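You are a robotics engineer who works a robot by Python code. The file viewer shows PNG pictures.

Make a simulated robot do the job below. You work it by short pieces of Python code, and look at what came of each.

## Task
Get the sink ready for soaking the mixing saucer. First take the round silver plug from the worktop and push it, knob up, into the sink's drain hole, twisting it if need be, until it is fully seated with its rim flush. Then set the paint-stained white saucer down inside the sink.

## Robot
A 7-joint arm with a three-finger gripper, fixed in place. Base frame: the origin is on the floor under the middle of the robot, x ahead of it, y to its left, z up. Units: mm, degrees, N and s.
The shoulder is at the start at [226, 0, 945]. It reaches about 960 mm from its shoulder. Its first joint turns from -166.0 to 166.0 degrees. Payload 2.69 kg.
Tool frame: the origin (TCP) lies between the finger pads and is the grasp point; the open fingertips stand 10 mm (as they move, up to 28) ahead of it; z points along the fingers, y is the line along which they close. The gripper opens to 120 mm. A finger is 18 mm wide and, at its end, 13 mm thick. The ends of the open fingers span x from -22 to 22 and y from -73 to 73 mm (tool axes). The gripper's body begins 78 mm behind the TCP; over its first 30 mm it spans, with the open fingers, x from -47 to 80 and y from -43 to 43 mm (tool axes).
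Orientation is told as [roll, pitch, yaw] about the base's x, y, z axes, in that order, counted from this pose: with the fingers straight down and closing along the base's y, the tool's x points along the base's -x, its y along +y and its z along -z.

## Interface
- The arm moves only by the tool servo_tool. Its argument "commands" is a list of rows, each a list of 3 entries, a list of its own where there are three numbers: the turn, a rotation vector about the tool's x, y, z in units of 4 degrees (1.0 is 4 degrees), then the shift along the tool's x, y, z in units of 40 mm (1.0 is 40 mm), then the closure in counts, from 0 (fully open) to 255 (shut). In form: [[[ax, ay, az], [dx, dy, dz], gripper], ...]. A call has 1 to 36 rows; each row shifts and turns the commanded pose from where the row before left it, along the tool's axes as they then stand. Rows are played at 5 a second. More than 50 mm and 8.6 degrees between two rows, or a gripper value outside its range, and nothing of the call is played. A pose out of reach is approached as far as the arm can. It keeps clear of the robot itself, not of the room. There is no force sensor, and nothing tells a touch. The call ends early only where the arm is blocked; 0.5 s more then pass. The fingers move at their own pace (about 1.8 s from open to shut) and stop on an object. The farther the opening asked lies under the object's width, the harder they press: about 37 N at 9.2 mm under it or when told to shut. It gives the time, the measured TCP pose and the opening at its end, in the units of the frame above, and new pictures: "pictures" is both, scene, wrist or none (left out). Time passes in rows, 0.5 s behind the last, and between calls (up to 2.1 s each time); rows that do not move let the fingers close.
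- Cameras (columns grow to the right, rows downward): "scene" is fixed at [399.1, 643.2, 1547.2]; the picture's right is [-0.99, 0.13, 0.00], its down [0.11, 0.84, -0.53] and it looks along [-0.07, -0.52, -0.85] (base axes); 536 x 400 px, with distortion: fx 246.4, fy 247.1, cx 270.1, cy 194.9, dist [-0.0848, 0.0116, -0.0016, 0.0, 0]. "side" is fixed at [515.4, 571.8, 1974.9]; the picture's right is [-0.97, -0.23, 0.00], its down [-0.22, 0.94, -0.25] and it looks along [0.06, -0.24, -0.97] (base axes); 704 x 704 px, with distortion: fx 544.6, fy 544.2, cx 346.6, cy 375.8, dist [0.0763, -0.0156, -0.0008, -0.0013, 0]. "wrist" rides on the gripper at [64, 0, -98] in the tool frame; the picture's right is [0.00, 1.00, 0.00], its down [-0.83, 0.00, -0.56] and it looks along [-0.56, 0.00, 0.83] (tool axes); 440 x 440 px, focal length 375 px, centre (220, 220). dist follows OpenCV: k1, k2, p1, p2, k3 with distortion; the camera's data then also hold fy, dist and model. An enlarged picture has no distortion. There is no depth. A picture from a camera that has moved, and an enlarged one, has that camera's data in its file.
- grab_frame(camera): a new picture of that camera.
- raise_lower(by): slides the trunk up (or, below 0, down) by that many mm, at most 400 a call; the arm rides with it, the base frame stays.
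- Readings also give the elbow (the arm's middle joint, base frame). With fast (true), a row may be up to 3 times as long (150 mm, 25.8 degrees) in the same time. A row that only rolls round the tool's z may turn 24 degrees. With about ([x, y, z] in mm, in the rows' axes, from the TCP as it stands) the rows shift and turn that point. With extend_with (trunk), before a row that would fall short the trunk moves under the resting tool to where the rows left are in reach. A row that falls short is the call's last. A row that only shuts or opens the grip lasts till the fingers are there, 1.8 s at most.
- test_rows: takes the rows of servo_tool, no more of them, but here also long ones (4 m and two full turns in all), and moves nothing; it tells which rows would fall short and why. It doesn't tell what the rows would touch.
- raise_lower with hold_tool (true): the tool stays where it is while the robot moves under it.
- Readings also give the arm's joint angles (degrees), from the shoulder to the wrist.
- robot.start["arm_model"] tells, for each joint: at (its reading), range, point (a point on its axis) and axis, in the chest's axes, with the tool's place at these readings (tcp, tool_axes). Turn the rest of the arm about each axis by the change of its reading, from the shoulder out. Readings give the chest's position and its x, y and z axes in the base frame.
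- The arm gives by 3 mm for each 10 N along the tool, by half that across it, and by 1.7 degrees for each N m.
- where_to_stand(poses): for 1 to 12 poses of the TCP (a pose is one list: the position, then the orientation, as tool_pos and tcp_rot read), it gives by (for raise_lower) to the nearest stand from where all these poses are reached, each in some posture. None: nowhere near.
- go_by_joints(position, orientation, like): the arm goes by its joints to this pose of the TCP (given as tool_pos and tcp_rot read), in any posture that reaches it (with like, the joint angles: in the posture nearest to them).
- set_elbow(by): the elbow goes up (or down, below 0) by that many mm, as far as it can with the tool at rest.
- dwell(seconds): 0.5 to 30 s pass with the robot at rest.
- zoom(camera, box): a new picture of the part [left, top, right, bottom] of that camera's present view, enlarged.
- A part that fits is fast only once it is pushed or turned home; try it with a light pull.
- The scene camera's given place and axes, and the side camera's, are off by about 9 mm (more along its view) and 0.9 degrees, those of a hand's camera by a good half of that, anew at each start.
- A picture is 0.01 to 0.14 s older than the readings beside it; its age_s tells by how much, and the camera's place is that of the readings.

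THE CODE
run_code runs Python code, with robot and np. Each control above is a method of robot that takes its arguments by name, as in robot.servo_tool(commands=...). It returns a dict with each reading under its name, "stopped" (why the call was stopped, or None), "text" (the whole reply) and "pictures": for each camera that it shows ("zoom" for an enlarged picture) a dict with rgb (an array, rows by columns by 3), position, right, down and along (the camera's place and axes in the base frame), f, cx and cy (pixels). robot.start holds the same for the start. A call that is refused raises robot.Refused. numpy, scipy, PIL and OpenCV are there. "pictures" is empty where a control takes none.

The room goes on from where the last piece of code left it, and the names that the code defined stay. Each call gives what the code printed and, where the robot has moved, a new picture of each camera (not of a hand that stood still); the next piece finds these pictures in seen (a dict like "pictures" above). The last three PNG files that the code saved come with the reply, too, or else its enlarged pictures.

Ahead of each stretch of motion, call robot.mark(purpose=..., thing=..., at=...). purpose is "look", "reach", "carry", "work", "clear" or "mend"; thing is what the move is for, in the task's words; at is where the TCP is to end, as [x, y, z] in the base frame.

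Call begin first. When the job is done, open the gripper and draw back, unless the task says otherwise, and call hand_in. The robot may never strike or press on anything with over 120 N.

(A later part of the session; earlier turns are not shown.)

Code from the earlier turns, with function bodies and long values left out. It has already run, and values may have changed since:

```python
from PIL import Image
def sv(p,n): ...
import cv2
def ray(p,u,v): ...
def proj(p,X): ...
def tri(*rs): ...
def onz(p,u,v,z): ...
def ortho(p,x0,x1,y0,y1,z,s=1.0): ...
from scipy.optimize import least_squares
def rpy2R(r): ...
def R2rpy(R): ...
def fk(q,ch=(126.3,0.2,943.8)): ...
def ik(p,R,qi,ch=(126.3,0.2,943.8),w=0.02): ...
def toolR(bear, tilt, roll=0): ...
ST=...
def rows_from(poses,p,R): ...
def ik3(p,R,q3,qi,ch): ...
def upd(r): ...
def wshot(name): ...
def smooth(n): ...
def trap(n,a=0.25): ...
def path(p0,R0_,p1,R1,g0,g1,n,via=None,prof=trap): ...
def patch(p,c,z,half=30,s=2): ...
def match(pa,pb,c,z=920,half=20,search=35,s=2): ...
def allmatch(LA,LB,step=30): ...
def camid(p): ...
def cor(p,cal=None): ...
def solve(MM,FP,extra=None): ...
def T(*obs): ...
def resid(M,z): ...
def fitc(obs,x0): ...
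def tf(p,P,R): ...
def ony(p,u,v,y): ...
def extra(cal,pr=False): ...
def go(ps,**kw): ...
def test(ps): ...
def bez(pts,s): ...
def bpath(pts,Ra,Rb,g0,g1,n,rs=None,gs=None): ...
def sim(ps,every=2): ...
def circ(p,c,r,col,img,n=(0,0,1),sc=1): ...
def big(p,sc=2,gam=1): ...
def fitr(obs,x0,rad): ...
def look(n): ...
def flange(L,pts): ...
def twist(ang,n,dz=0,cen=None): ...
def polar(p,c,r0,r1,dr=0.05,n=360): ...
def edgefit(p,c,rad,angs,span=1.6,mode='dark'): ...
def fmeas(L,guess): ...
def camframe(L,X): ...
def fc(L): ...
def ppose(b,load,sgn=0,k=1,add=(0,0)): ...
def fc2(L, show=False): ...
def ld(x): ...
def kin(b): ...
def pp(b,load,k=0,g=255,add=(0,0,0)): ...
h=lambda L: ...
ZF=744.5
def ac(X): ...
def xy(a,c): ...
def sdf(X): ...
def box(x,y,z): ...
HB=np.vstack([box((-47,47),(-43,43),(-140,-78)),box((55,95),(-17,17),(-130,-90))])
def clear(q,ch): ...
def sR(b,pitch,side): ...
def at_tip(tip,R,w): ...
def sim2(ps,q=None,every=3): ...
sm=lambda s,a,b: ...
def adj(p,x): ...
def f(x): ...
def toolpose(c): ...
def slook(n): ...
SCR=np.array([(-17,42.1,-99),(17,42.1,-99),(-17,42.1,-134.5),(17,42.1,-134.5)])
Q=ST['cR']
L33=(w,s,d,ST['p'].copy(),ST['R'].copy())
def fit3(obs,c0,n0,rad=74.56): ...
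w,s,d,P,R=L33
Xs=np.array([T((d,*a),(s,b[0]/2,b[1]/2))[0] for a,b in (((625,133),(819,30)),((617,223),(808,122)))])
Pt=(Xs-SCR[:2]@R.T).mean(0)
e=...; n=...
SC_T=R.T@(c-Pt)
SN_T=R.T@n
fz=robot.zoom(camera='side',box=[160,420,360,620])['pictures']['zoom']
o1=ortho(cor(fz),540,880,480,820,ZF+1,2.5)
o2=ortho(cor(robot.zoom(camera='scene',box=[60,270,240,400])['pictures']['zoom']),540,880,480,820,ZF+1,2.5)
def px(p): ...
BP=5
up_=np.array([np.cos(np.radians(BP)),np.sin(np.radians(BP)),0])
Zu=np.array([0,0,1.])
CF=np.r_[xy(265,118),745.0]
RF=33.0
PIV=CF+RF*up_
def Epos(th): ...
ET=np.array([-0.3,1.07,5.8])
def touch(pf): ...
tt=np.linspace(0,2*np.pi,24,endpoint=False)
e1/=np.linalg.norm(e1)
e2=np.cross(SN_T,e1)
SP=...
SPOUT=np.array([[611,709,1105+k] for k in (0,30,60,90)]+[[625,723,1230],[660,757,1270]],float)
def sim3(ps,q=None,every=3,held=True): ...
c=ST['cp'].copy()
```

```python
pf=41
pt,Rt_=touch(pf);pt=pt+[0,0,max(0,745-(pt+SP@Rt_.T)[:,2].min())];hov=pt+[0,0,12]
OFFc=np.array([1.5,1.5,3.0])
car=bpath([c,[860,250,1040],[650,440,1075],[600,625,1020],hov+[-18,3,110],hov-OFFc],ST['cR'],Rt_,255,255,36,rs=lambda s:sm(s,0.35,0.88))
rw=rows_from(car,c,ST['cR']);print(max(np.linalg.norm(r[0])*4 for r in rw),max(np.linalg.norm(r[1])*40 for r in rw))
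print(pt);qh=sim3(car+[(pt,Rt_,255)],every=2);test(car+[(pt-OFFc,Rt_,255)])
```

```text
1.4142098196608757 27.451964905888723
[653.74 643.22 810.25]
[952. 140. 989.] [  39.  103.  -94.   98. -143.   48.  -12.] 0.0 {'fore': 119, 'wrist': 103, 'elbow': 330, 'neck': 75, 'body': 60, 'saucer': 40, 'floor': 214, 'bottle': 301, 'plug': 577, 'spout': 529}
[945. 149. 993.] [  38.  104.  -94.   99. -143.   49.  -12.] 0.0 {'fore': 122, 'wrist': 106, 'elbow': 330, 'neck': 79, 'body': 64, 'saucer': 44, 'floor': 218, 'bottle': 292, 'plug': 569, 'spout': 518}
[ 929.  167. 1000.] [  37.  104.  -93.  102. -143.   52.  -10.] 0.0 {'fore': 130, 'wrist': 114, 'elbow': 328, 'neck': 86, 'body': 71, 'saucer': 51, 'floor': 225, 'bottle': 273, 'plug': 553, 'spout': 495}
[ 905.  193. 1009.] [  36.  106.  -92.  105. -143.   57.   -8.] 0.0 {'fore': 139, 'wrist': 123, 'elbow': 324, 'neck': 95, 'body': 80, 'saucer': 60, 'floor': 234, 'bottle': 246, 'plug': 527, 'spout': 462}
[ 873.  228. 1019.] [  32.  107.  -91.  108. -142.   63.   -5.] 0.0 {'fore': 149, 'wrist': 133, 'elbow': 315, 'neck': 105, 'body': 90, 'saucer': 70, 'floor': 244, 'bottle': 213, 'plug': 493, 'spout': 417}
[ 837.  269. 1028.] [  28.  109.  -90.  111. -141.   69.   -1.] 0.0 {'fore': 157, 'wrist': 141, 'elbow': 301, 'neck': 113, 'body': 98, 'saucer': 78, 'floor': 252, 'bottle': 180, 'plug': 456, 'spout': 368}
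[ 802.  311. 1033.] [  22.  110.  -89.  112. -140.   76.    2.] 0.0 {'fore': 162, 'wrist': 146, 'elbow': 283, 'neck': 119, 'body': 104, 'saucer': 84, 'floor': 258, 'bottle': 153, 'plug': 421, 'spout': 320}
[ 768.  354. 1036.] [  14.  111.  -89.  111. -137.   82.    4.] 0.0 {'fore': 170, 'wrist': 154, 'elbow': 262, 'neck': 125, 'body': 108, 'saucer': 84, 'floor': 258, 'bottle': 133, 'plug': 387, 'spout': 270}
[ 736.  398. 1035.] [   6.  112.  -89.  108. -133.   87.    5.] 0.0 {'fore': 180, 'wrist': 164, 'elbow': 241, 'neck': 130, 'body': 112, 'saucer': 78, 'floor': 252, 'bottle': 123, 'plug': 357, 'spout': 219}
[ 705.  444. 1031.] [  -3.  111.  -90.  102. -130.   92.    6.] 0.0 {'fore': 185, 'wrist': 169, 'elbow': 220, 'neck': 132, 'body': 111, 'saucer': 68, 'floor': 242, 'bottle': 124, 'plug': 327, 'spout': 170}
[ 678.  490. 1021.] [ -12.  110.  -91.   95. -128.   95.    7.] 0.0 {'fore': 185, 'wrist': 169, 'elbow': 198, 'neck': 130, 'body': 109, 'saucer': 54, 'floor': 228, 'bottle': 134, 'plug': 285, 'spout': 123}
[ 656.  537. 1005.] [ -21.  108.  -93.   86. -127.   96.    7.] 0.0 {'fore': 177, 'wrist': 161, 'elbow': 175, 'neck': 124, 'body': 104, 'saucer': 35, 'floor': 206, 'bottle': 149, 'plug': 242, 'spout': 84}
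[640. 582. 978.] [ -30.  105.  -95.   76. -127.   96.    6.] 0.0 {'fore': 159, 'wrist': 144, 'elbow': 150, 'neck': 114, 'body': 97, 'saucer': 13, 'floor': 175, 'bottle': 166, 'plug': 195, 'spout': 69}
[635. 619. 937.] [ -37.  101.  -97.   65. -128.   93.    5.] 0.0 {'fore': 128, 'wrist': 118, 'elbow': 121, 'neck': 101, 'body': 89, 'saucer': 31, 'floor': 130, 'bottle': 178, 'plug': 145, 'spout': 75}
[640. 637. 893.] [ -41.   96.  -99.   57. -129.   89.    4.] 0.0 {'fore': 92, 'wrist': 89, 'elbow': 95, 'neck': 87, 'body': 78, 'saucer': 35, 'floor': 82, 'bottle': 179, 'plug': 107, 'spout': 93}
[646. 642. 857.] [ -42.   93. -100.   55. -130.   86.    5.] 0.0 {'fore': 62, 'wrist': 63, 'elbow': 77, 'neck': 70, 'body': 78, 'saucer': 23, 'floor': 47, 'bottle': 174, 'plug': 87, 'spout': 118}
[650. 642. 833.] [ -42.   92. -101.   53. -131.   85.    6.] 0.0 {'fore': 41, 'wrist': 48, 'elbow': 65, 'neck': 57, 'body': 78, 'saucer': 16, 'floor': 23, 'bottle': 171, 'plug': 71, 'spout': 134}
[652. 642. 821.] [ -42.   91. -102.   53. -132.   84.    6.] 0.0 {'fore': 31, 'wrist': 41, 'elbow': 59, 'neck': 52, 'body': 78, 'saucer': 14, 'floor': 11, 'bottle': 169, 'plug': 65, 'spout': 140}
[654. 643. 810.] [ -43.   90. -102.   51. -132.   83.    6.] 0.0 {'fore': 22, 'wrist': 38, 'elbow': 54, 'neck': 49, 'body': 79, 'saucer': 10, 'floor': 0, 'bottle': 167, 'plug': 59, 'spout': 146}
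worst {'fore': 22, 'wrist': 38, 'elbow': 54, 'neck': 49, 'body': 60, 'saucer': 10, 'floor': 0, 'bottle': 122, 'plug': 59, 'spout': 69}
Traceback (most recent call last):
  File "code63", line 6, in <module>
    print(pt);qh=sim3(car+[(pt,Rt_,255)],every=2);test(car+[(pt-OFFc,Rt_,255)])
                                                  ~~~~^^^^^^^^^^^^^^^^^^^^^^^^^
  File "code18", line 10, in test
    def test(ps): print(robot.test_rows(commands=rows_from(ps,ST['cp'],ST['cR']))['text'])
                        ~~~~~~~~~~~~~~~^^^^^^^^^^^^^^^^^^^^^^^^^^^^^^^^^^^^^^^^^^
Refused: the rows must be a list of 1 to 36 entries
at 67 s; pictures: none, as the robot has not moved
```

```python
car=bpath([c,[860,250,1040],[645,440,1085],[580,640,1040],hov+[-22,5,120],hov-OFFc],ST['cR'],Rt_,255,255,36,rs=lambda s:sm(s,0.38,0.9))
qh=sim3(car[18:30],q=sim3(car[:18],every=99),every=1);test(car)
S_=[sdf(P+SP@Q.T).min() for P,Q,g in car[:31]]
if min(S_)>20:
    r=go(car)
    W=wshot('hover')
    def klook():
        w=robot.zoom(camera='wrist',box=[100,0,340,240])['pictures']['zoom']; Image.fromarray(big(w,2,0.8)).save('z1.png')
        s=robot.zoom(camera='scene',box=[120,300,240,400])['pictures']['zoom']; Image.fromarray(big(s,2,0.8)).save('z2.png')
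        d=robot.zoom(camera='side',box=[195,450,385,620])['pictures']['zoom']; sv(d,'z3.png')
        return w,s,d,ST['p'].copy(),ST['R'].copy()
    L34=klook()
```

```text
[952. 140. 989.] [  39.  103.  -94.   98. -143.   48.  -12.] 0.0 {'fore': 119, 'wrist': 103, 'elbow': 330, 'neck': 75, 'body': 60, 'saucer': 40, 'floor': 214, 'bottle': 301, 'plug': 577, 'spout': 529}
[ 712.  426. 1042.] [   1.  112.  -89.  105. -132.   91.    6.] 0.0 {'fore': 188, 'wrist': 172, 'elbow': 234, 'neck': 137, 'body': 119, 'saucer': 84, 'floor': 258, 'bottle': 126, 'plug': 346, 'spout': 188}
worst {'fore': 119, 'wrist': 103, 'elbow': 234, 'neck': 75, 'body': 60, 'saucer': 40, 'floor': 214, 'bottle': 125, 'plug': 346, 'spout': 188}
[ 697.  450. 1040.] [  -4.  112.  -90.  102. -130.   93.    7.] 0.0 {'fore': 191, 'wrist': 175, 'elbow': 223, 'neck': 138, 'body': 119, 'saucer': 79, 'floor': 253, 'bottle': 128, 'plug': 328, 'spout': 163}
[ 682.  474. 1037.] [  -9.  112.  -91.   99. -129.   94.    7.] 0.0 {'fore': 192, 'wrist': 176, 'elbow': 213, 'neck': 139, 'body': 118, 'saucer': 73, 'floor': 247, 'bottle': 133, 'plug': 307, 'spout': 139}
[ 668.  498. 1031.] [ -13.  111.  -91.   95. -128.   96.    7.] 0.0 {'fore': 192, 'wrist': 176, 'elbow': 202, 'neck': 137, 'body': 118, 'saucer': 66, 'floor': 240, 'bottle': 140, 'plug': 287, 'spout': 116}
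[ 656.  522. 1024.] [ -18.  110.  -92.   90. -128.   97.    7.] 0.0 {'fore': 189, 'wrist': 173, 'elbow': 191, 'neck': 135, 'body': 115, 'saucer': 56, 'floor': 230, 'bottle': 148, 'plug': 266, 'spout': 96}
[ 645.  546. 1015.] [ -23.  109.  -93.   85. -127.   97.    7.] 0.0 {'fore': 184, 'wrist': 169, 'elbow': 179, 'neck': 131, 'body': 111, 'saucer': 51, 'floor': 218, 'bottle': 158, 'plug': 245, 'spout': 78}
[ 636.  570. 1002.] [ -27.  107.  -94.   80. -127.   97.    7.] 0.0 {'fore': 175, 'wrist': 161, 'elbow': 167, 'neck': 126, 'body': 107, 'saucer': 38, 'floor': 203, 'bottle': 168, 'plug': 220, 'spout': 68}
[630. 592. 986.] [ -32.  105.  -95.   75. -128.   96.    6.] 0.0 {'fore': 163, 'wrist': 149, 'elbow': 153, 'neck': 119, 'body': 102, 'saucer': 29, 'floor': 184, 'bottle': 176, 'plug': 195, 'spout': 67}
[628. 611. 965.] [ -35.  103.  -96.   69. -128.   95.    5.] 0.0 {'fore': 148, 'wrist': 135, 'elbow': 138, 'neck': 111, 'body': 98, 'saucer': 35, 'floor': 162, 'bottle': 182, 'plug': 169, 'spout': 69}
[629. 626. 942.] [ -38.  101.  -97.   64. -128.   93.    5.] 0.0 {'fore': 130, 'wrist': 119, 'elbow': 122, 'neck': 102, 'body': 91, 'saucer': 41, 'floor': 135, 'bottle': 185, 'plug': 144, 'spout': 73}
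[632. 635. 917.] [ -40.   98.  -98.   60. -129.   91.    4.] 0.0 {'fore': 111, 'wrist': 103, 'elbow': 108, 'neck': 95, 'body': 83, 'saucer': 42, 'floor': 109, 'bottle': 185, 'plug': 122, 'spout': 82}
[637. 640. 894.] [ -42.   97.  -99.   57. -129.   89.    4.] 0.0 {'fore': 94, 'wrist': 90, 'elbow': 96, 'neck': 88, 'body': 79, 'saucer': 35, 'floor': 84, 'bottle': 183, 'plug': 105, 'spout': 92}
[641. 642. 875.] [ -42.   95.  -99.   55. -130.   88.    5.] 0.0 {'fore': 77, 'wrist': 75, 'elbow': 86, 'neck': 79, 'body': 77, 'saucer': 28, 'floor': 64, 'bottle': 179, 'plug': 94, 'spout': 106}
worst {'fore': 77, 'wrist': 75, 'elbow': 86, 'neck': 79, 'body': 77, 'saucer': 28, 'floor': 64, 'bottle': 128, 'plug': 94, 'spout': 67}
every row is in reach
clock: 74.0 | tool_pos: [654.4, 641.8, 822.4] | tcp_rot: [49.3, 0.0, -84.9] | grip_width: 3.3 | joint angles: [-42.4, 90.6, -101.7, 52.8, -132.1, 83.9, 6.3] | elbow: [468.3, 266.8, 1028.2] | joints allow a turn about the tool's z of: [180.0, -180.0] | trunk travel left (down, up): [-607.0, 7.0] | chest position: [126.0, -0.2, 1030.1] | chest axes: [[1.0, 0.0, -0.0002], [0.0, 1.0, -0.0001], [0.0002, 0.0001, 1.0]] | stopped: None
cmd [652.24 641.72 819.25] err [2.16 0.08 3.15] [ 0.03 -0.3   0.1 ]
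at 74 s; pictures: scene, wrist, side, z1.png, z2.png, z3.png
```

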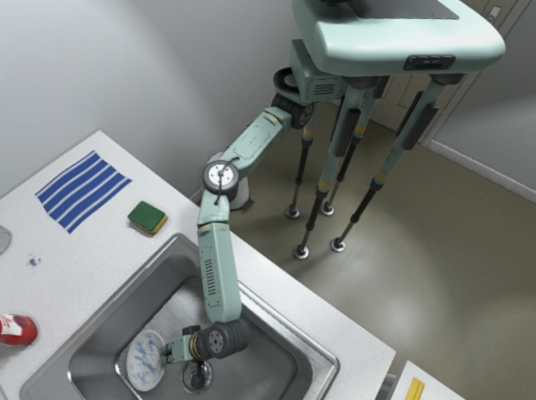

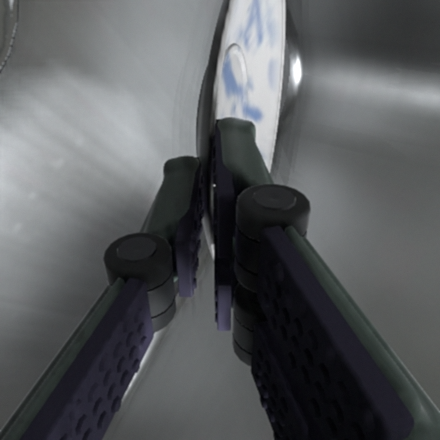

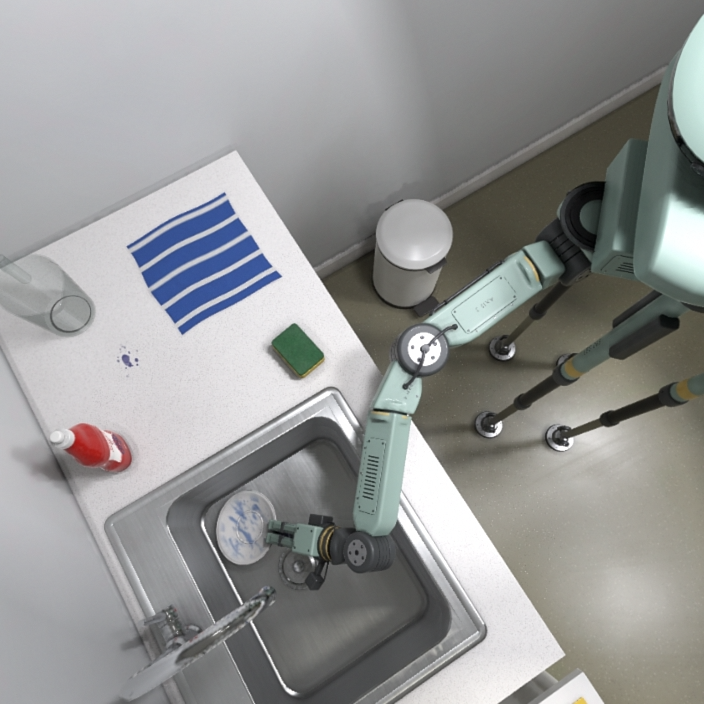

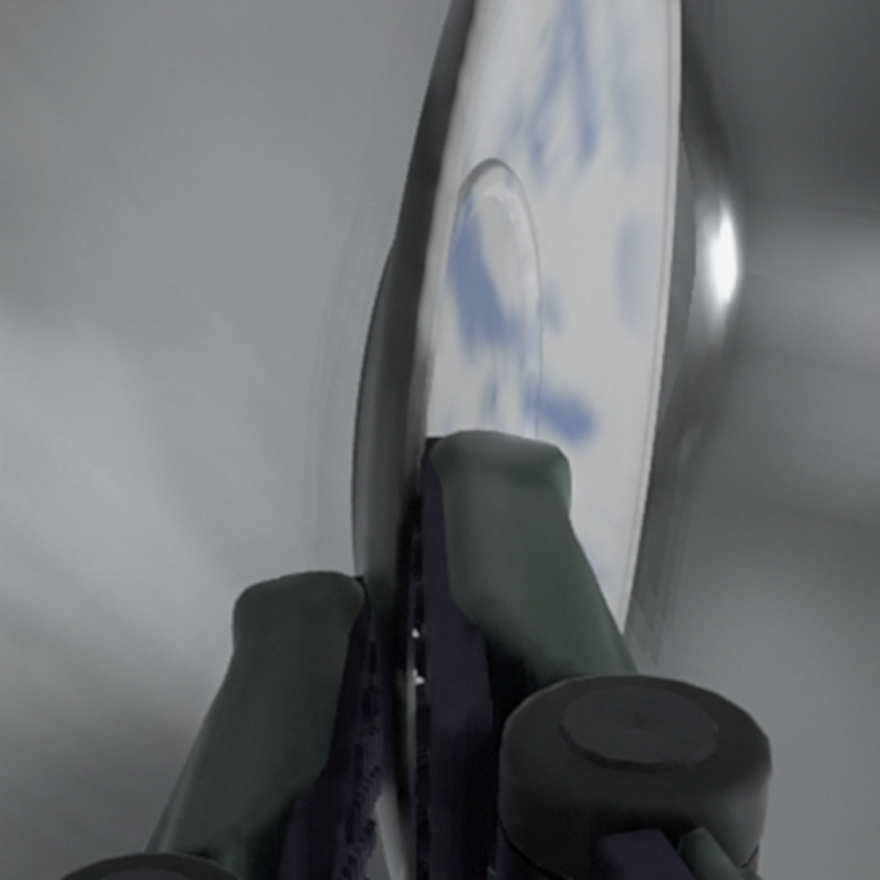

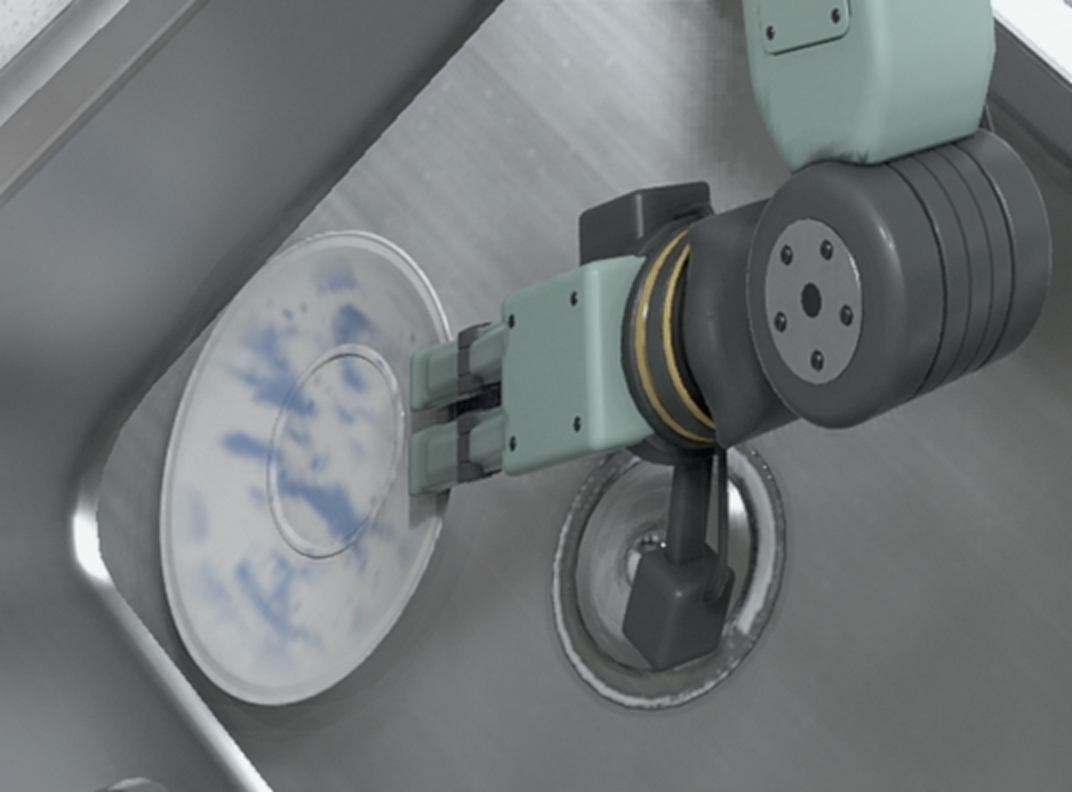

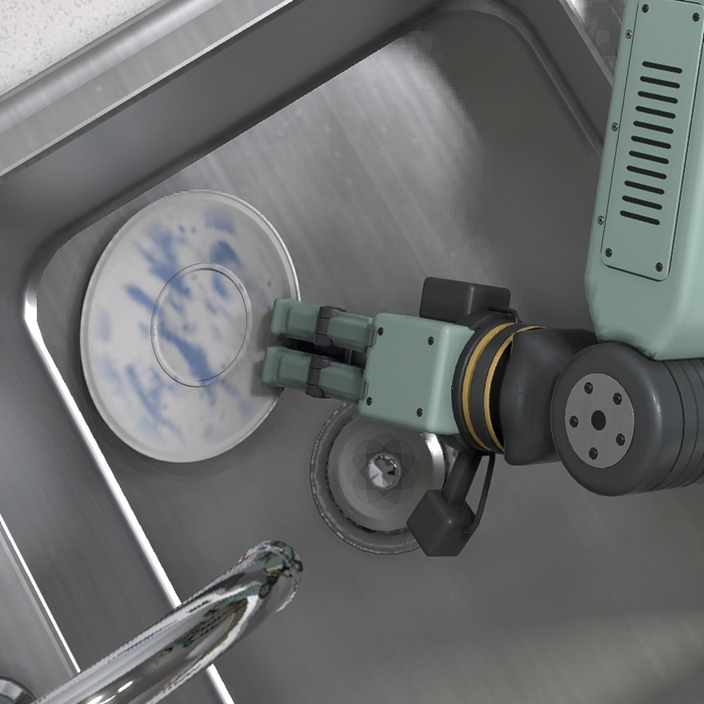

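```python
c=ST['cp'].copy();Q=ST['cR']
r=go(path(c,Q,c+[-0.5,0,-15],Q,255,255,6))
L35=klook()
def reg(wa,wb,box):
    l,t,r_,b_=box
    A=cv2.cvtColor(wa['rgb'].astype('uint8'),cv2.COLOR_RGB2GRAY).astype('f4');B=cv2.cvtColor(wb['rgb'].astype('uint8'),cv2.COLOR_RGB2GRAY).astype('f4')
    m=cv2.matchTemplate(B[t-10:b_+10,l-20:r_+20],A[t:b_,l:r_],cv2.TM_CCOEFF_NORMED);_,mx,_,loc=cv2.minMaxLoc(m);return loc[0]-20,loc[1]-10,round(mx,2)
print('far paint shift px',reg(L34[0],L35[0],(262,20,326,210)))
```

```text
clock: 75.4 | tool_pos: [653.5, 641.9, 809.3] | tcp_rot: [49.6, -0.1, -84.9] | grip_width: 3.3 | joint angles: [-42.9, 89.5, -102.3, 51.8, -132.7, 82.9, 7.0] | elbow: [466.3, 271.2, 1018.6] | joints allow a turn about the tool's z of: [170.0, -180.0] | trunk travel left (down, up): [-607.0, 7.0] | chest position: [125.9, -0.3, 1030.1] | chest axes: [[1.0, 0.0, 0.0], [0.0, 1.0, 0.0], [0.0, 0.0, 1.0]] | stopped: None
cmd [651.74 641.72 804.25] err [1.76 0.18 5.05] [-0.05 -0.61  0.1 ]
far paint shift px (4, 0, 0.99)
at 75 s; pictures: scene, wrist, side, z1.png, z2.png, z3.png
```

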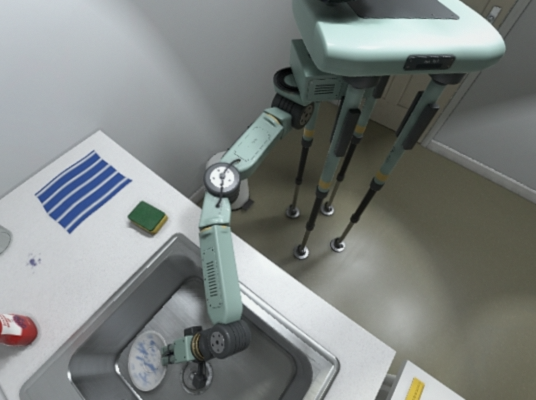

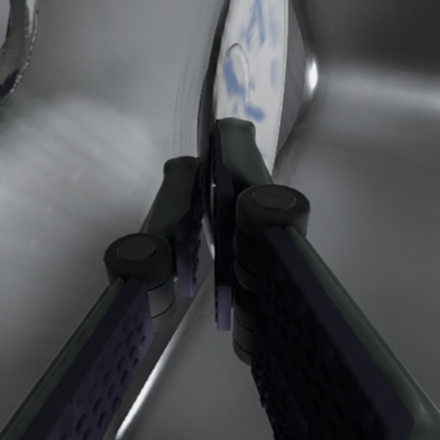

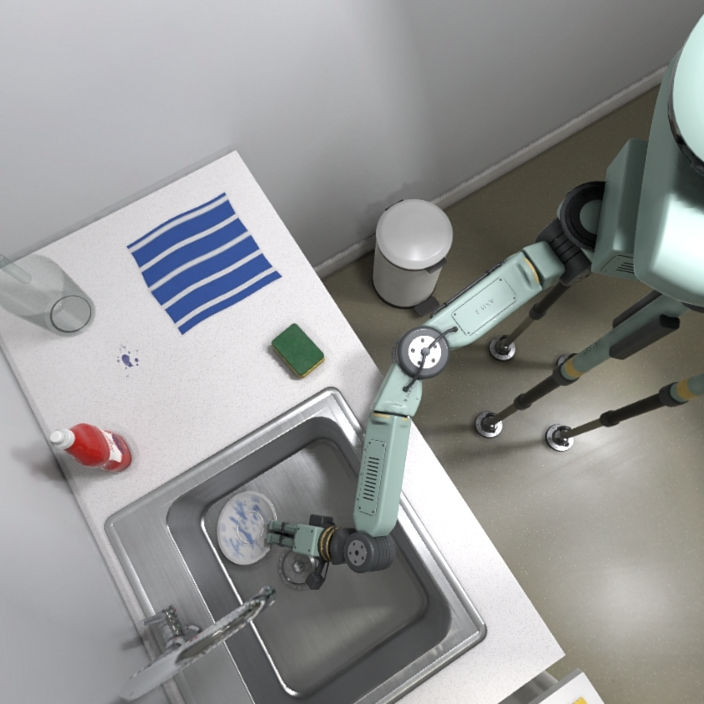

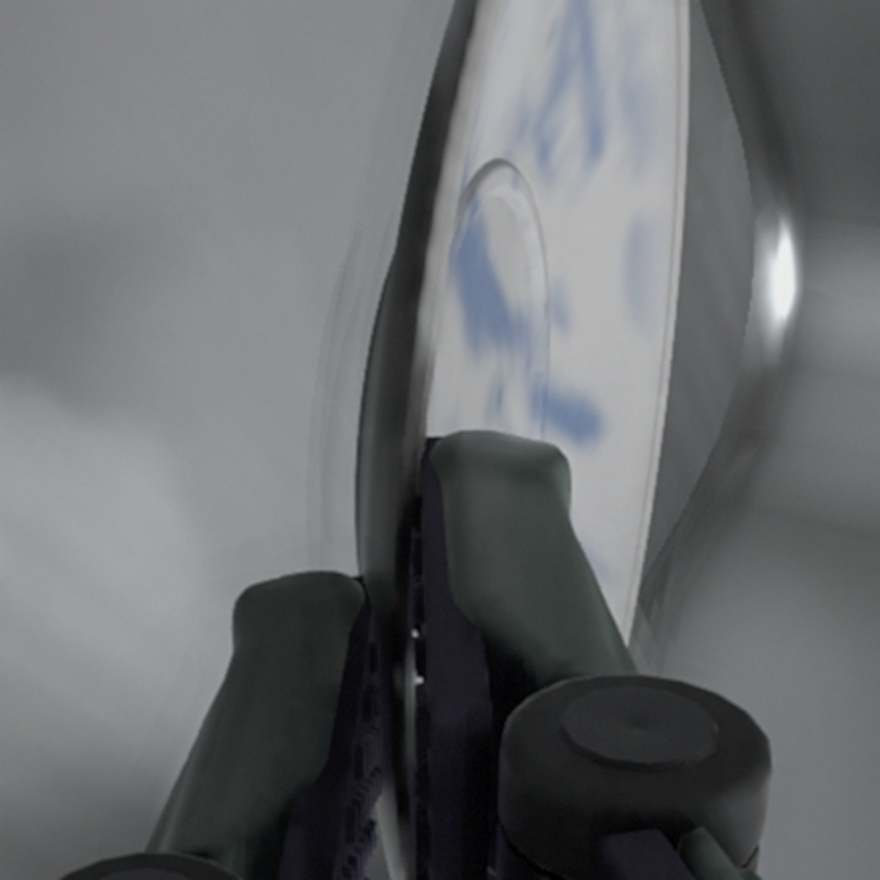

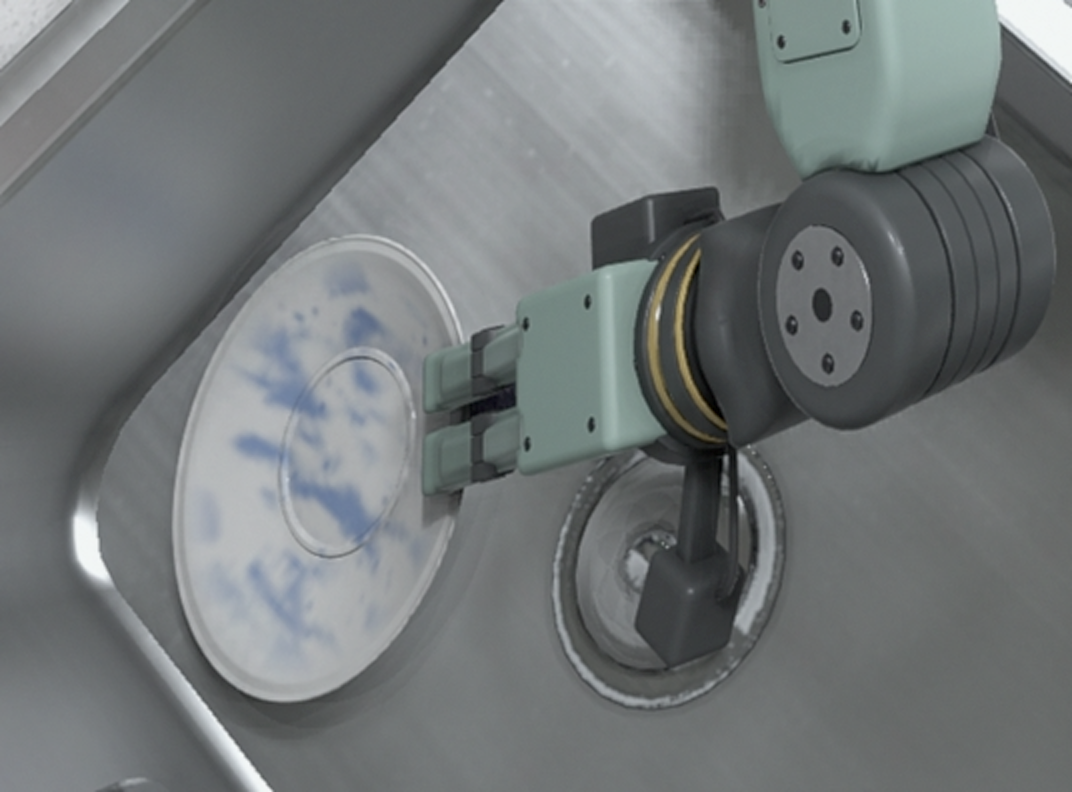

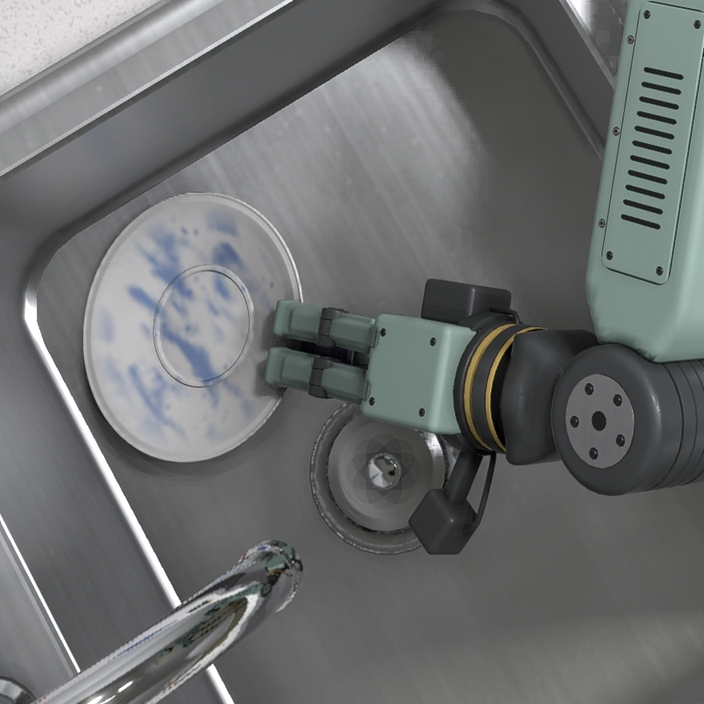

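```python
w,s,d,P,R=L35
Xs=np.array([T((d,*a),(s,b[0]/2,b[1]/2))[0] for a,b in (((383,332),(526,324)),((371,401),(528,444)),((433,342),(588,302)),((422,412),(591,425)))])
Pt=(Xs-SCR@R.T).mean(0);print('true tcp',Pt,'reading',P,'cmd',ST['cp'])
E0=P+[0.5,0.8,1.0]+R@ET;print('E',E0,'model',Epos(24.2))
OFF2=np.array([2.4,1.0,4.3]);dE=(E0-Epos(24.2))*[1,1,0]
low=[];TH0=20.0
for s_ in trap(12,0.25):
    th=TH0*(1-s_);R_=sR(BP,41+10*s_,-1)
    low.append((Epos(th)+dE-R_@np.array([-0.3,-8.7,6.0+3.6*s_])-OFF2,R_,212))
for P_,R_,g in low[::2]+low[-1:]: print(P_,'thumb corner',round((P_+OFF2+R_@[0,-23,21.0])[2]-745,1))
sim3([(p+OFF2,R_,g) for p,R_,g in low],every=4,held=False);print(ST['cp'])
```

```text
true tcp [656.86 642.49 808.02] reading [653.5 641.9 809.3] cmd [651.74 641.72 804.25]
E [659.12 642.85 807.36] model [658.4  643.33 806.4 ]
[653.26 641.85 805.25] thumb corner 33.4
[650.49 641.61 800.6 ] thumb corner 28.8
[646.85 641.29 793.41] thumb corner 21.6
[643.86 641.03 786.  ] thumb corner 14.3
[641.53 640.82 778.41] thumb corner 6.8
[640.36 640.72 773.28] thumb corner 1.8
[640.24 640.71 772.64] thumb corner 1.1
[656. 643. 810.] [ -43.   90. -102.   51. -132.   83.    6.] 0.0 {'fore': 22, 'wrist': 39, 'elbow': 54, 'neck': 51, 'body': 80, 'spout': 144}
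[649. 642. 798.] [ -43.   89. -100.   50. -130.   82.    5.] 0.0 {'fore': 21, 'wrist': 41, 'elbow': 51, 'neck': 52, 'body': 78, 'spout': 142}
[644. 642. 783.] [ -43.   88.  -99.   48. -127.   82.    3.] 0.0 {'fore': 18, 'wrist': 46, 'elbow': 46, 'neck': 57, 'body': 77, 'spout': 139}
[643. 642. 777.] [ -43.   87.  -98.   47. -126.   81.    2.] 0.0 {'fore': 17, 'wrist': 48, 'elbow': 44, 'neck': 59, 'body': 78, 'spout': 137}
worst {'fore': 17, 'wrist': 39, 'elbow': 44, 'neck': 51, 'body': 77, 'spout': 137}
[651.74 641.72 804.25]
at 75 s; pictures: none, as the robot has not moved
```

```python
robot.mark(purpose='carry',thing='paint-stained white saucer',at=[float(x) for x in low[-1][0]+OFF2])
r=go([(ST['cp'],ST['cR'],212)]+low[1:])
L36=klook()
```

```text
clock: 78.4 | tool_pos: [641.1, 642.4, 775.0] | tcp_rot: [39.5, 0.1, -85.1] | grip_width: 19.9 | joint angles: [-43.2, 87.1, -98.4, 48.0, -126.5, 81.2, 2.4] | elbow: [464.4, 270.6, 1005.8] | joints allow a turn about the tool's z of: [180.0, -170.0] | trunk travel left (down, up): [-607.0, 7.0] | chest position: [125.9, -0.3, 1030.1] | chest axes: [[1.0, 0.0, 0.0], [0.0, 1.0, 0.0], [0.0, 0.0, 1.0]] | stopped: None
cmd [640.24 640.71 772.64] err [0.86 1.69 2.36] [ 0.14 -0.49 -0.1 ]
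at 78 s; pictures: scene, wrist, side, z1.png, z2.png, z3.png
```

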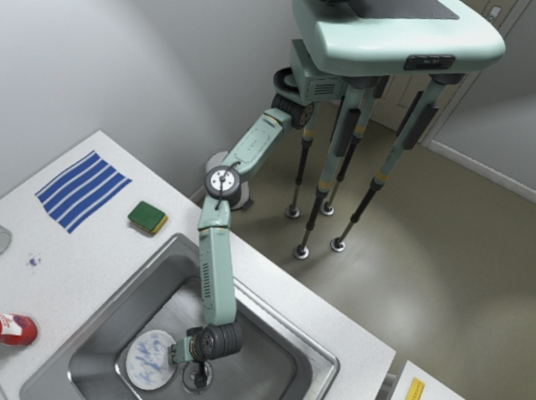

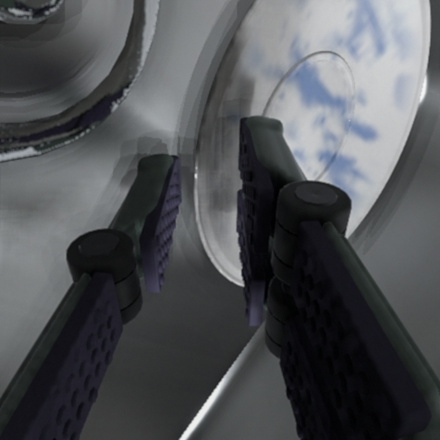

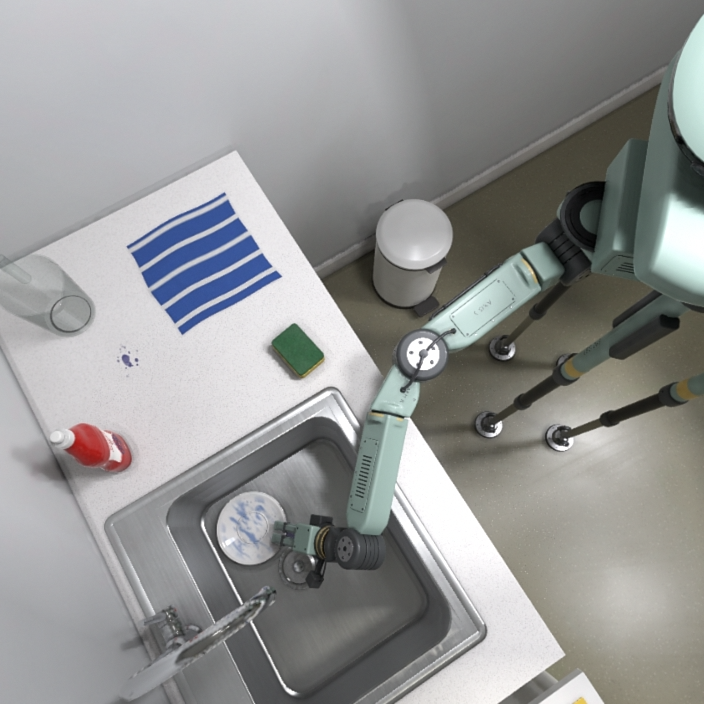

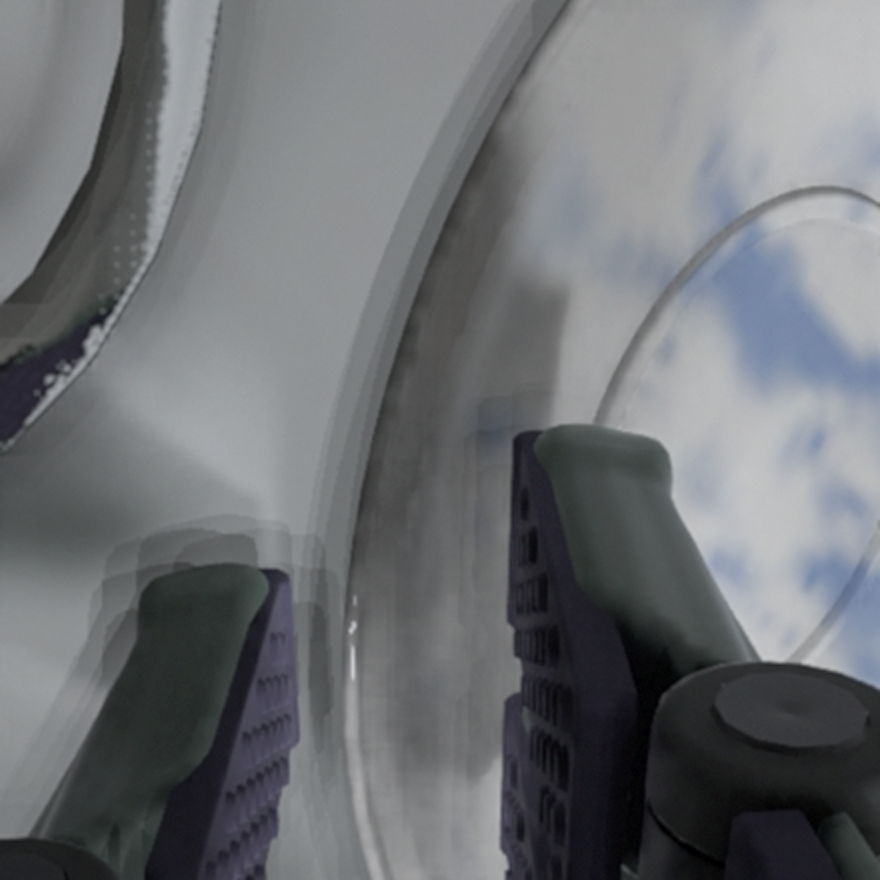

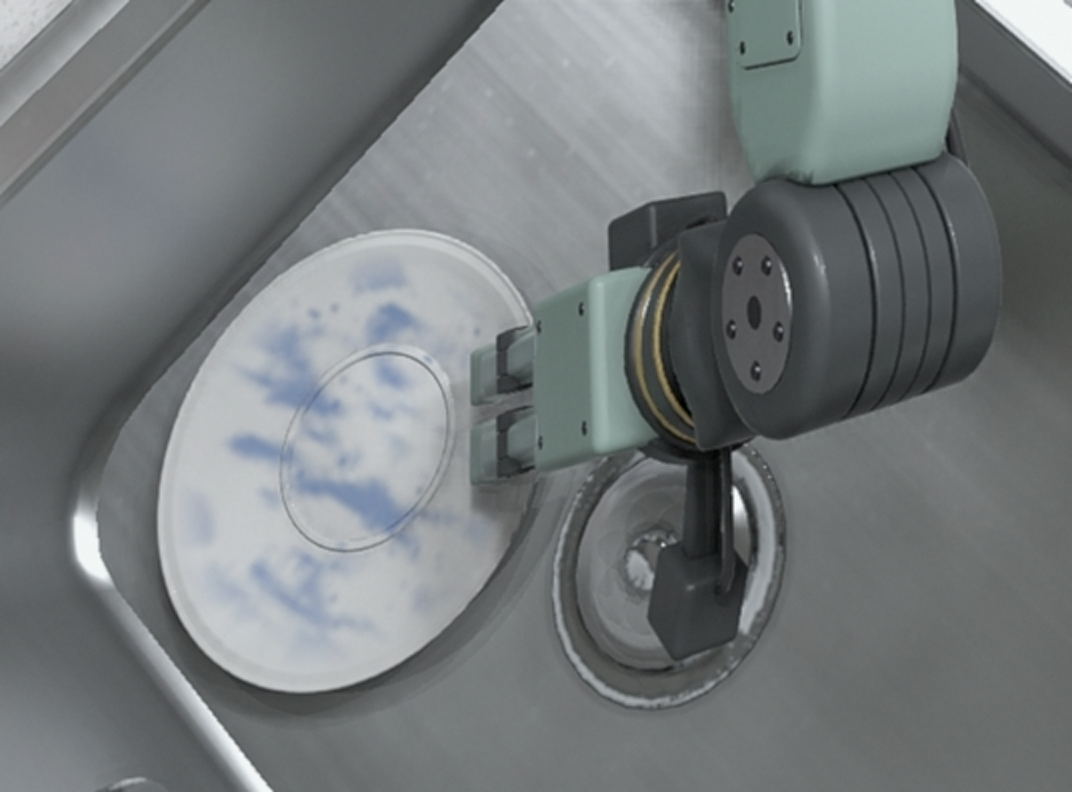

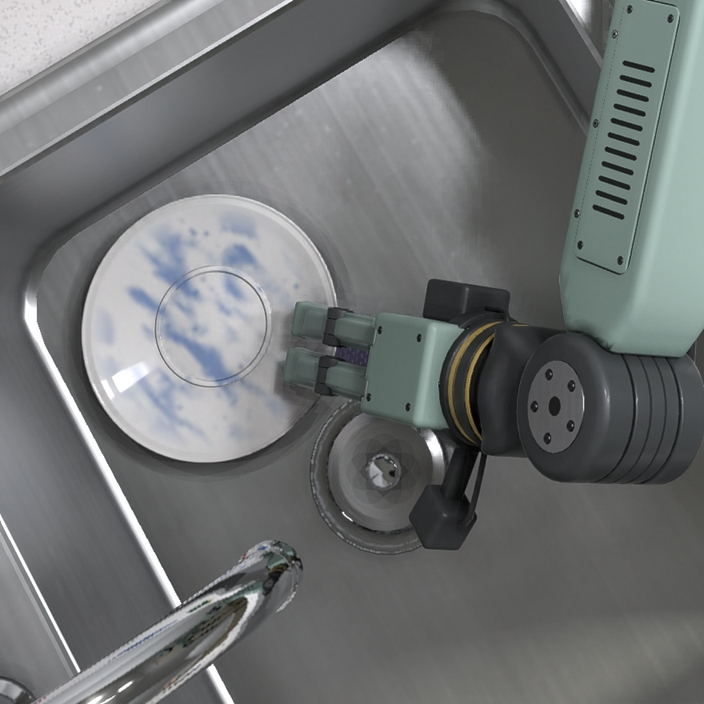

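```python
c=ST['cp'].copy();Q=ST['cR'];end=np.array([575,545,1010.])
out=bpath([c,c-60*Q[:,2],c+[-45,-25,150],end],Q,sR(15,55,-1),212,0,14,rs=lambda s:sm(s,0.25,1),gs=lambda s:sm(s,0.2,0.95))
sim3(out,every=2,held=False);test(out)
print([np.round(Q.T@(p-c),1) for p,_,_ in out[:4]])
robot.mark(purpose='clear',thing='paint-stained white saucer',at=[float(x) for x in end])
r=go(out+[out[-1],out[-1]])
fa=robot.zoom(camera='side',box=[205,475,335,605])['pictures']['zoom']; sv(fa,'z1.png')
fb=robot.zoom(camera='scene',box=[115,315,225,400])['pictures']['zoom']; Image.fromarray(big(fb,2,0.8)).save('z2.png')
pz2=robot.zoom(camera='side',box=[272,538,328,594])['pictures']['zoom']; sv(pz2,'z3.png')
```

```text
[638. 640. 776.] [ -43.   87.  -98.   49. -126.   82.    2.] 0.0 {'fore': 15, 'wrist': 43, 'elbow': 44, 'neck': 54, 'body': 74, 'spout': 142}
[624. 637. 801.] [ -42.   89.  -97.   54. -125.   85.    4.] 0.0 {'fore': 35, 'wrist': 46, 'elbow': 55, 'neck': 53, 'body': 64, 'spout': 135}
[608. 627. 848.] [ -39.   93.  -95.   61. -123.   90.    5.] 0.0 {'fore': 76, 'wrist': 71, 'elbow': 79, 'neck': 62, 'body': 51, 'spout': 125}
[597. 611. 895.] [ -35.   97.  -92.   68. -120.   93.    3.] 0.0 {'fore': 116, 'wrist': 111, 'elbow': 104, 'neck': 75, 'body': 59, 'spout': 103}
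[589. 590. 941.] [ -30.  101.  -89.   75. -117.   96.    1.] 0.0 {'fore': 147, 'wrist': 156, 'elbow': 130, 'neck': 101, 'body': 72, 'spout': 97}
[581. 564. 984.] [ -26.  104.  -84.   81. -113.   99.   -1.] 0.0 {'fore': 174, 'wrist': 200, 'elbow': 154, 'neck': 135, 'body': 105, 'spout': 100}
[ 576.  547. 1007.] [ -23.  106.  -82.   84. -111.  100.   -2.] 0.0 {'fore': 187, 'wrist': 225, 'elbow': 167, 'neck': 156, 'body': 127, 'spout': 111}
[ 575.  545. 1010.] [ -23.  106.  -81.   84. -111.  101.   -2.] 0.0 {'fore': 189, 'wrist': 228, 'elbow': 169, 'neck': 159, 'body': 130, 'spout': 113}
worst {'fore': 15, 'wrist': 43, 'elbow': 44, 'neck': 53, 'body': 51, 'spout': 97}
every row is in reach
[array([-0. ,  0.1, -3.6]), array([ -0.4,   1. , -14.5]), array([ -1.9,   4.5, -32.3]), array([ -5.6,  12. , -56.4])]
clock: 81.7 | tool_pos: [575.1, 545.4, 1012.8] | tcp_rot: [35.3, 0.2, -75.3] | grip_width: 119.8 | joint angles: [-23.1, 105.3, -80.9, 84.2, -111.4, 101.2, -1.7] | elbow: [530.1, 165.8, 1131.9] | joints allow a turn about the tool's z of: [180.0, -170.0] | trunk travel left (down, up): [-607.0, 7.0] | chest position: [125.8, -0.1, 1031.5] | chest axes: [[1.0, 0.0, 0.0], [0.0, 1.0, 0.0], [0.0, 0.0, 1.0]] | stopped: None
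cmd [ 575.  545. 1010.] err [0.1 0.4 2.8] [ 0.27 -0.24 -0.3 ]
at 82 s; pictures: scene, wrist, side, z1.png, z2.png, z3.png
```

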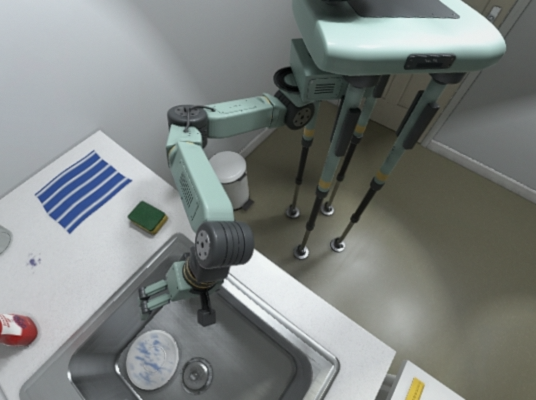

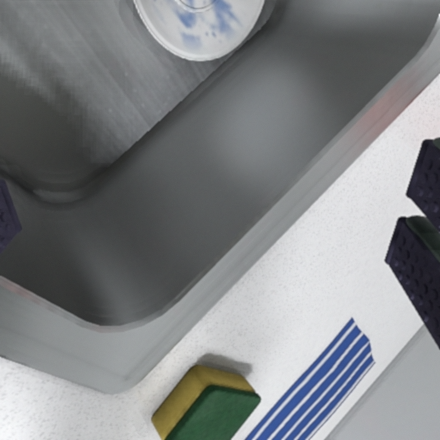

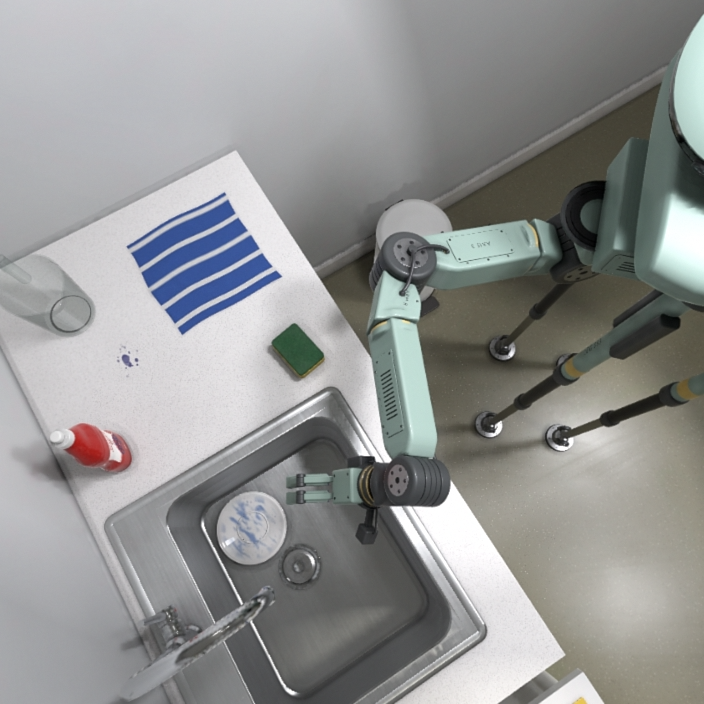

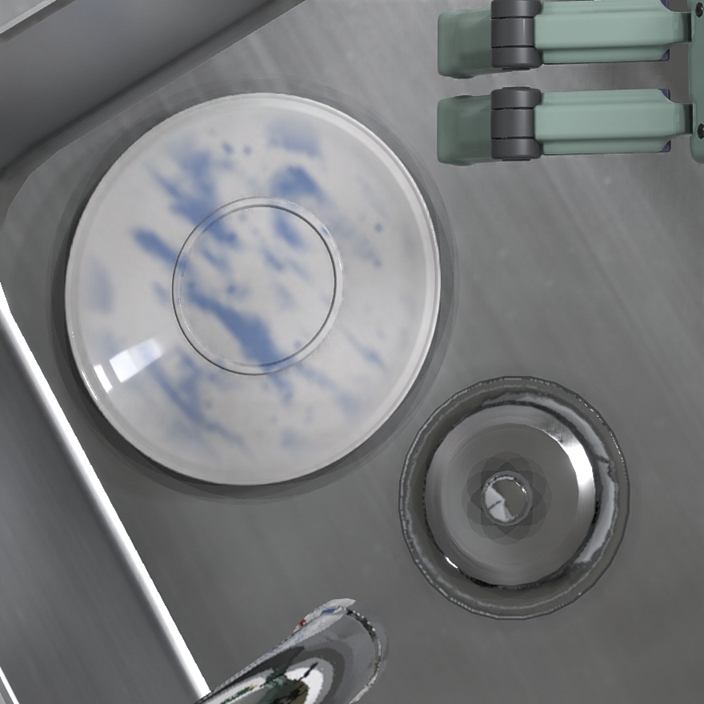

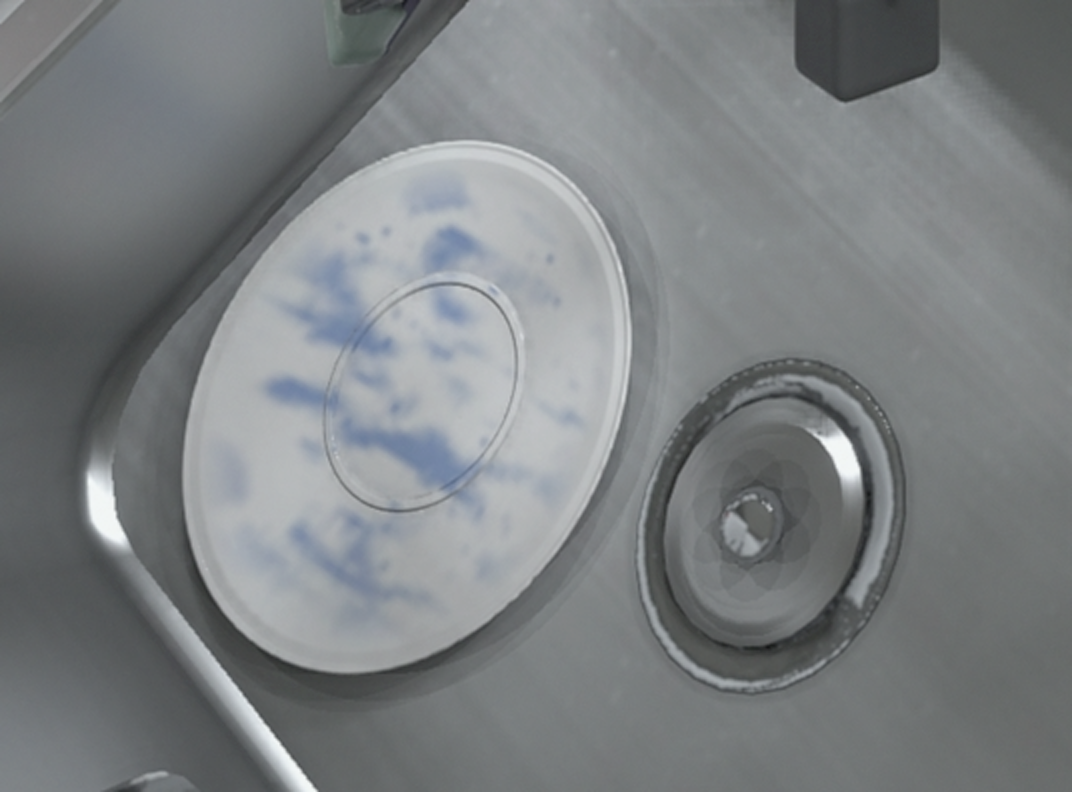

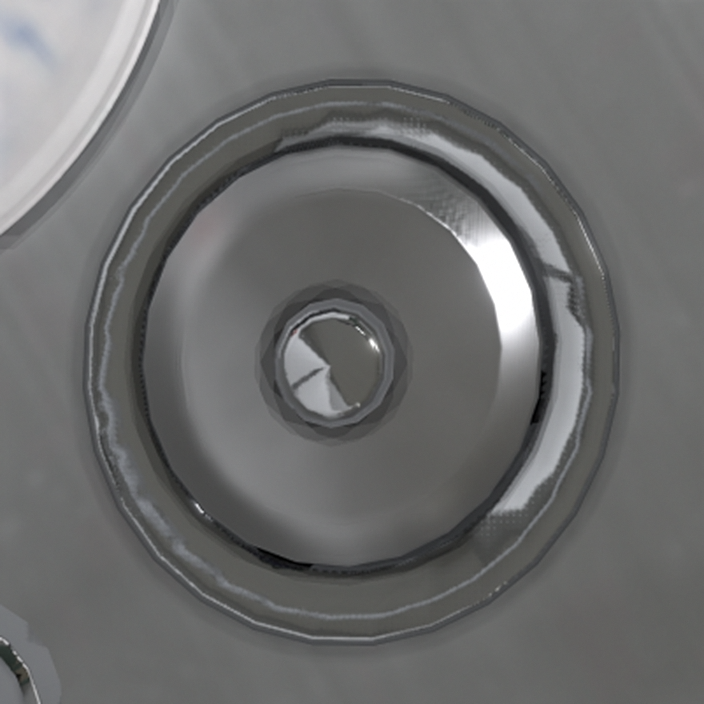

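```python
print('flange',fitc([(pz2,[(83,372),(620,352),(360,79),(343,646)]),(fb,h([(636,545),(905,500),(790,359),(750,693)]))],[601,702,745,45]))
print('plug rim',fitc([(pz2,[(143,370),(540,348),(350,147),(335,566)]),(fb,h([(664,540),(865,500),(780,397),(748,648)]))],[601,702,748,33]))
c,n,e=fit3([(cor(fa),[(65,295),(440,280),(260,93),(245,485),(122,155),(380,428)]),(cor(fb),h([(182,470),(632,330),(470,140),(350,673),(290,222),(530,585)]))],[715,648,764],[0,0,1])
print('saucer rim centre',c,'tilt',np.degrees(np.arccos(n[2])),e)
A=robot.start['pictures']['side']['rgb'].astype(int);B=robot.grab_frame(camera='side')['pictures']['side']['rgb'].astype(int)
Image.fromarray(np.clip(np.abs(A-B)*2,0,255).astype('uint8')).save('z1.png')
```

```text
flange (array([601.43, 701.86, 745.34,  45.53]), 0.15)
plug rim (array([603.1 , 701.26, 747.37,  33.83]), 0.18)
saucer rim centre [720.1  647.58 765.36] tilt 1.2362102260313563 0.28
at 82 s; pictures: z1.png
```

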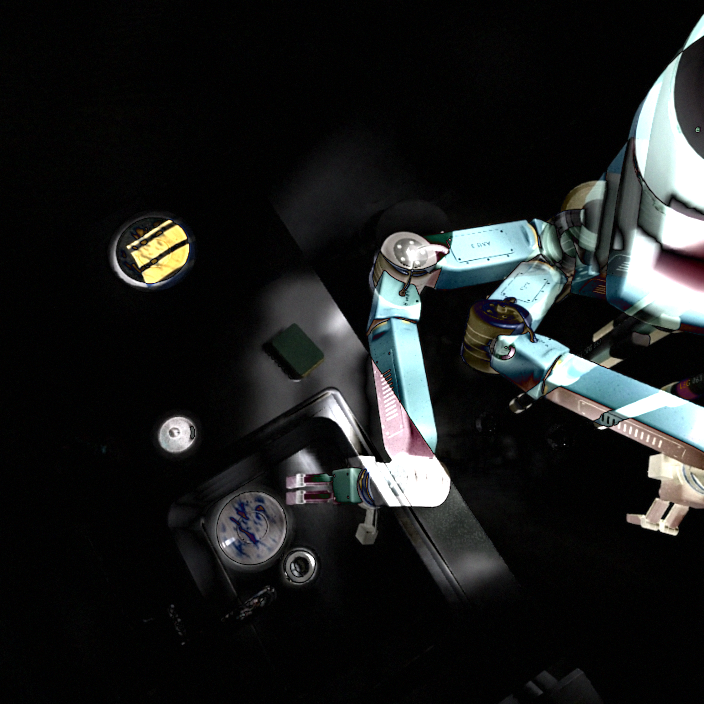

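Request:
hand_in()

```text
Handed in.
```

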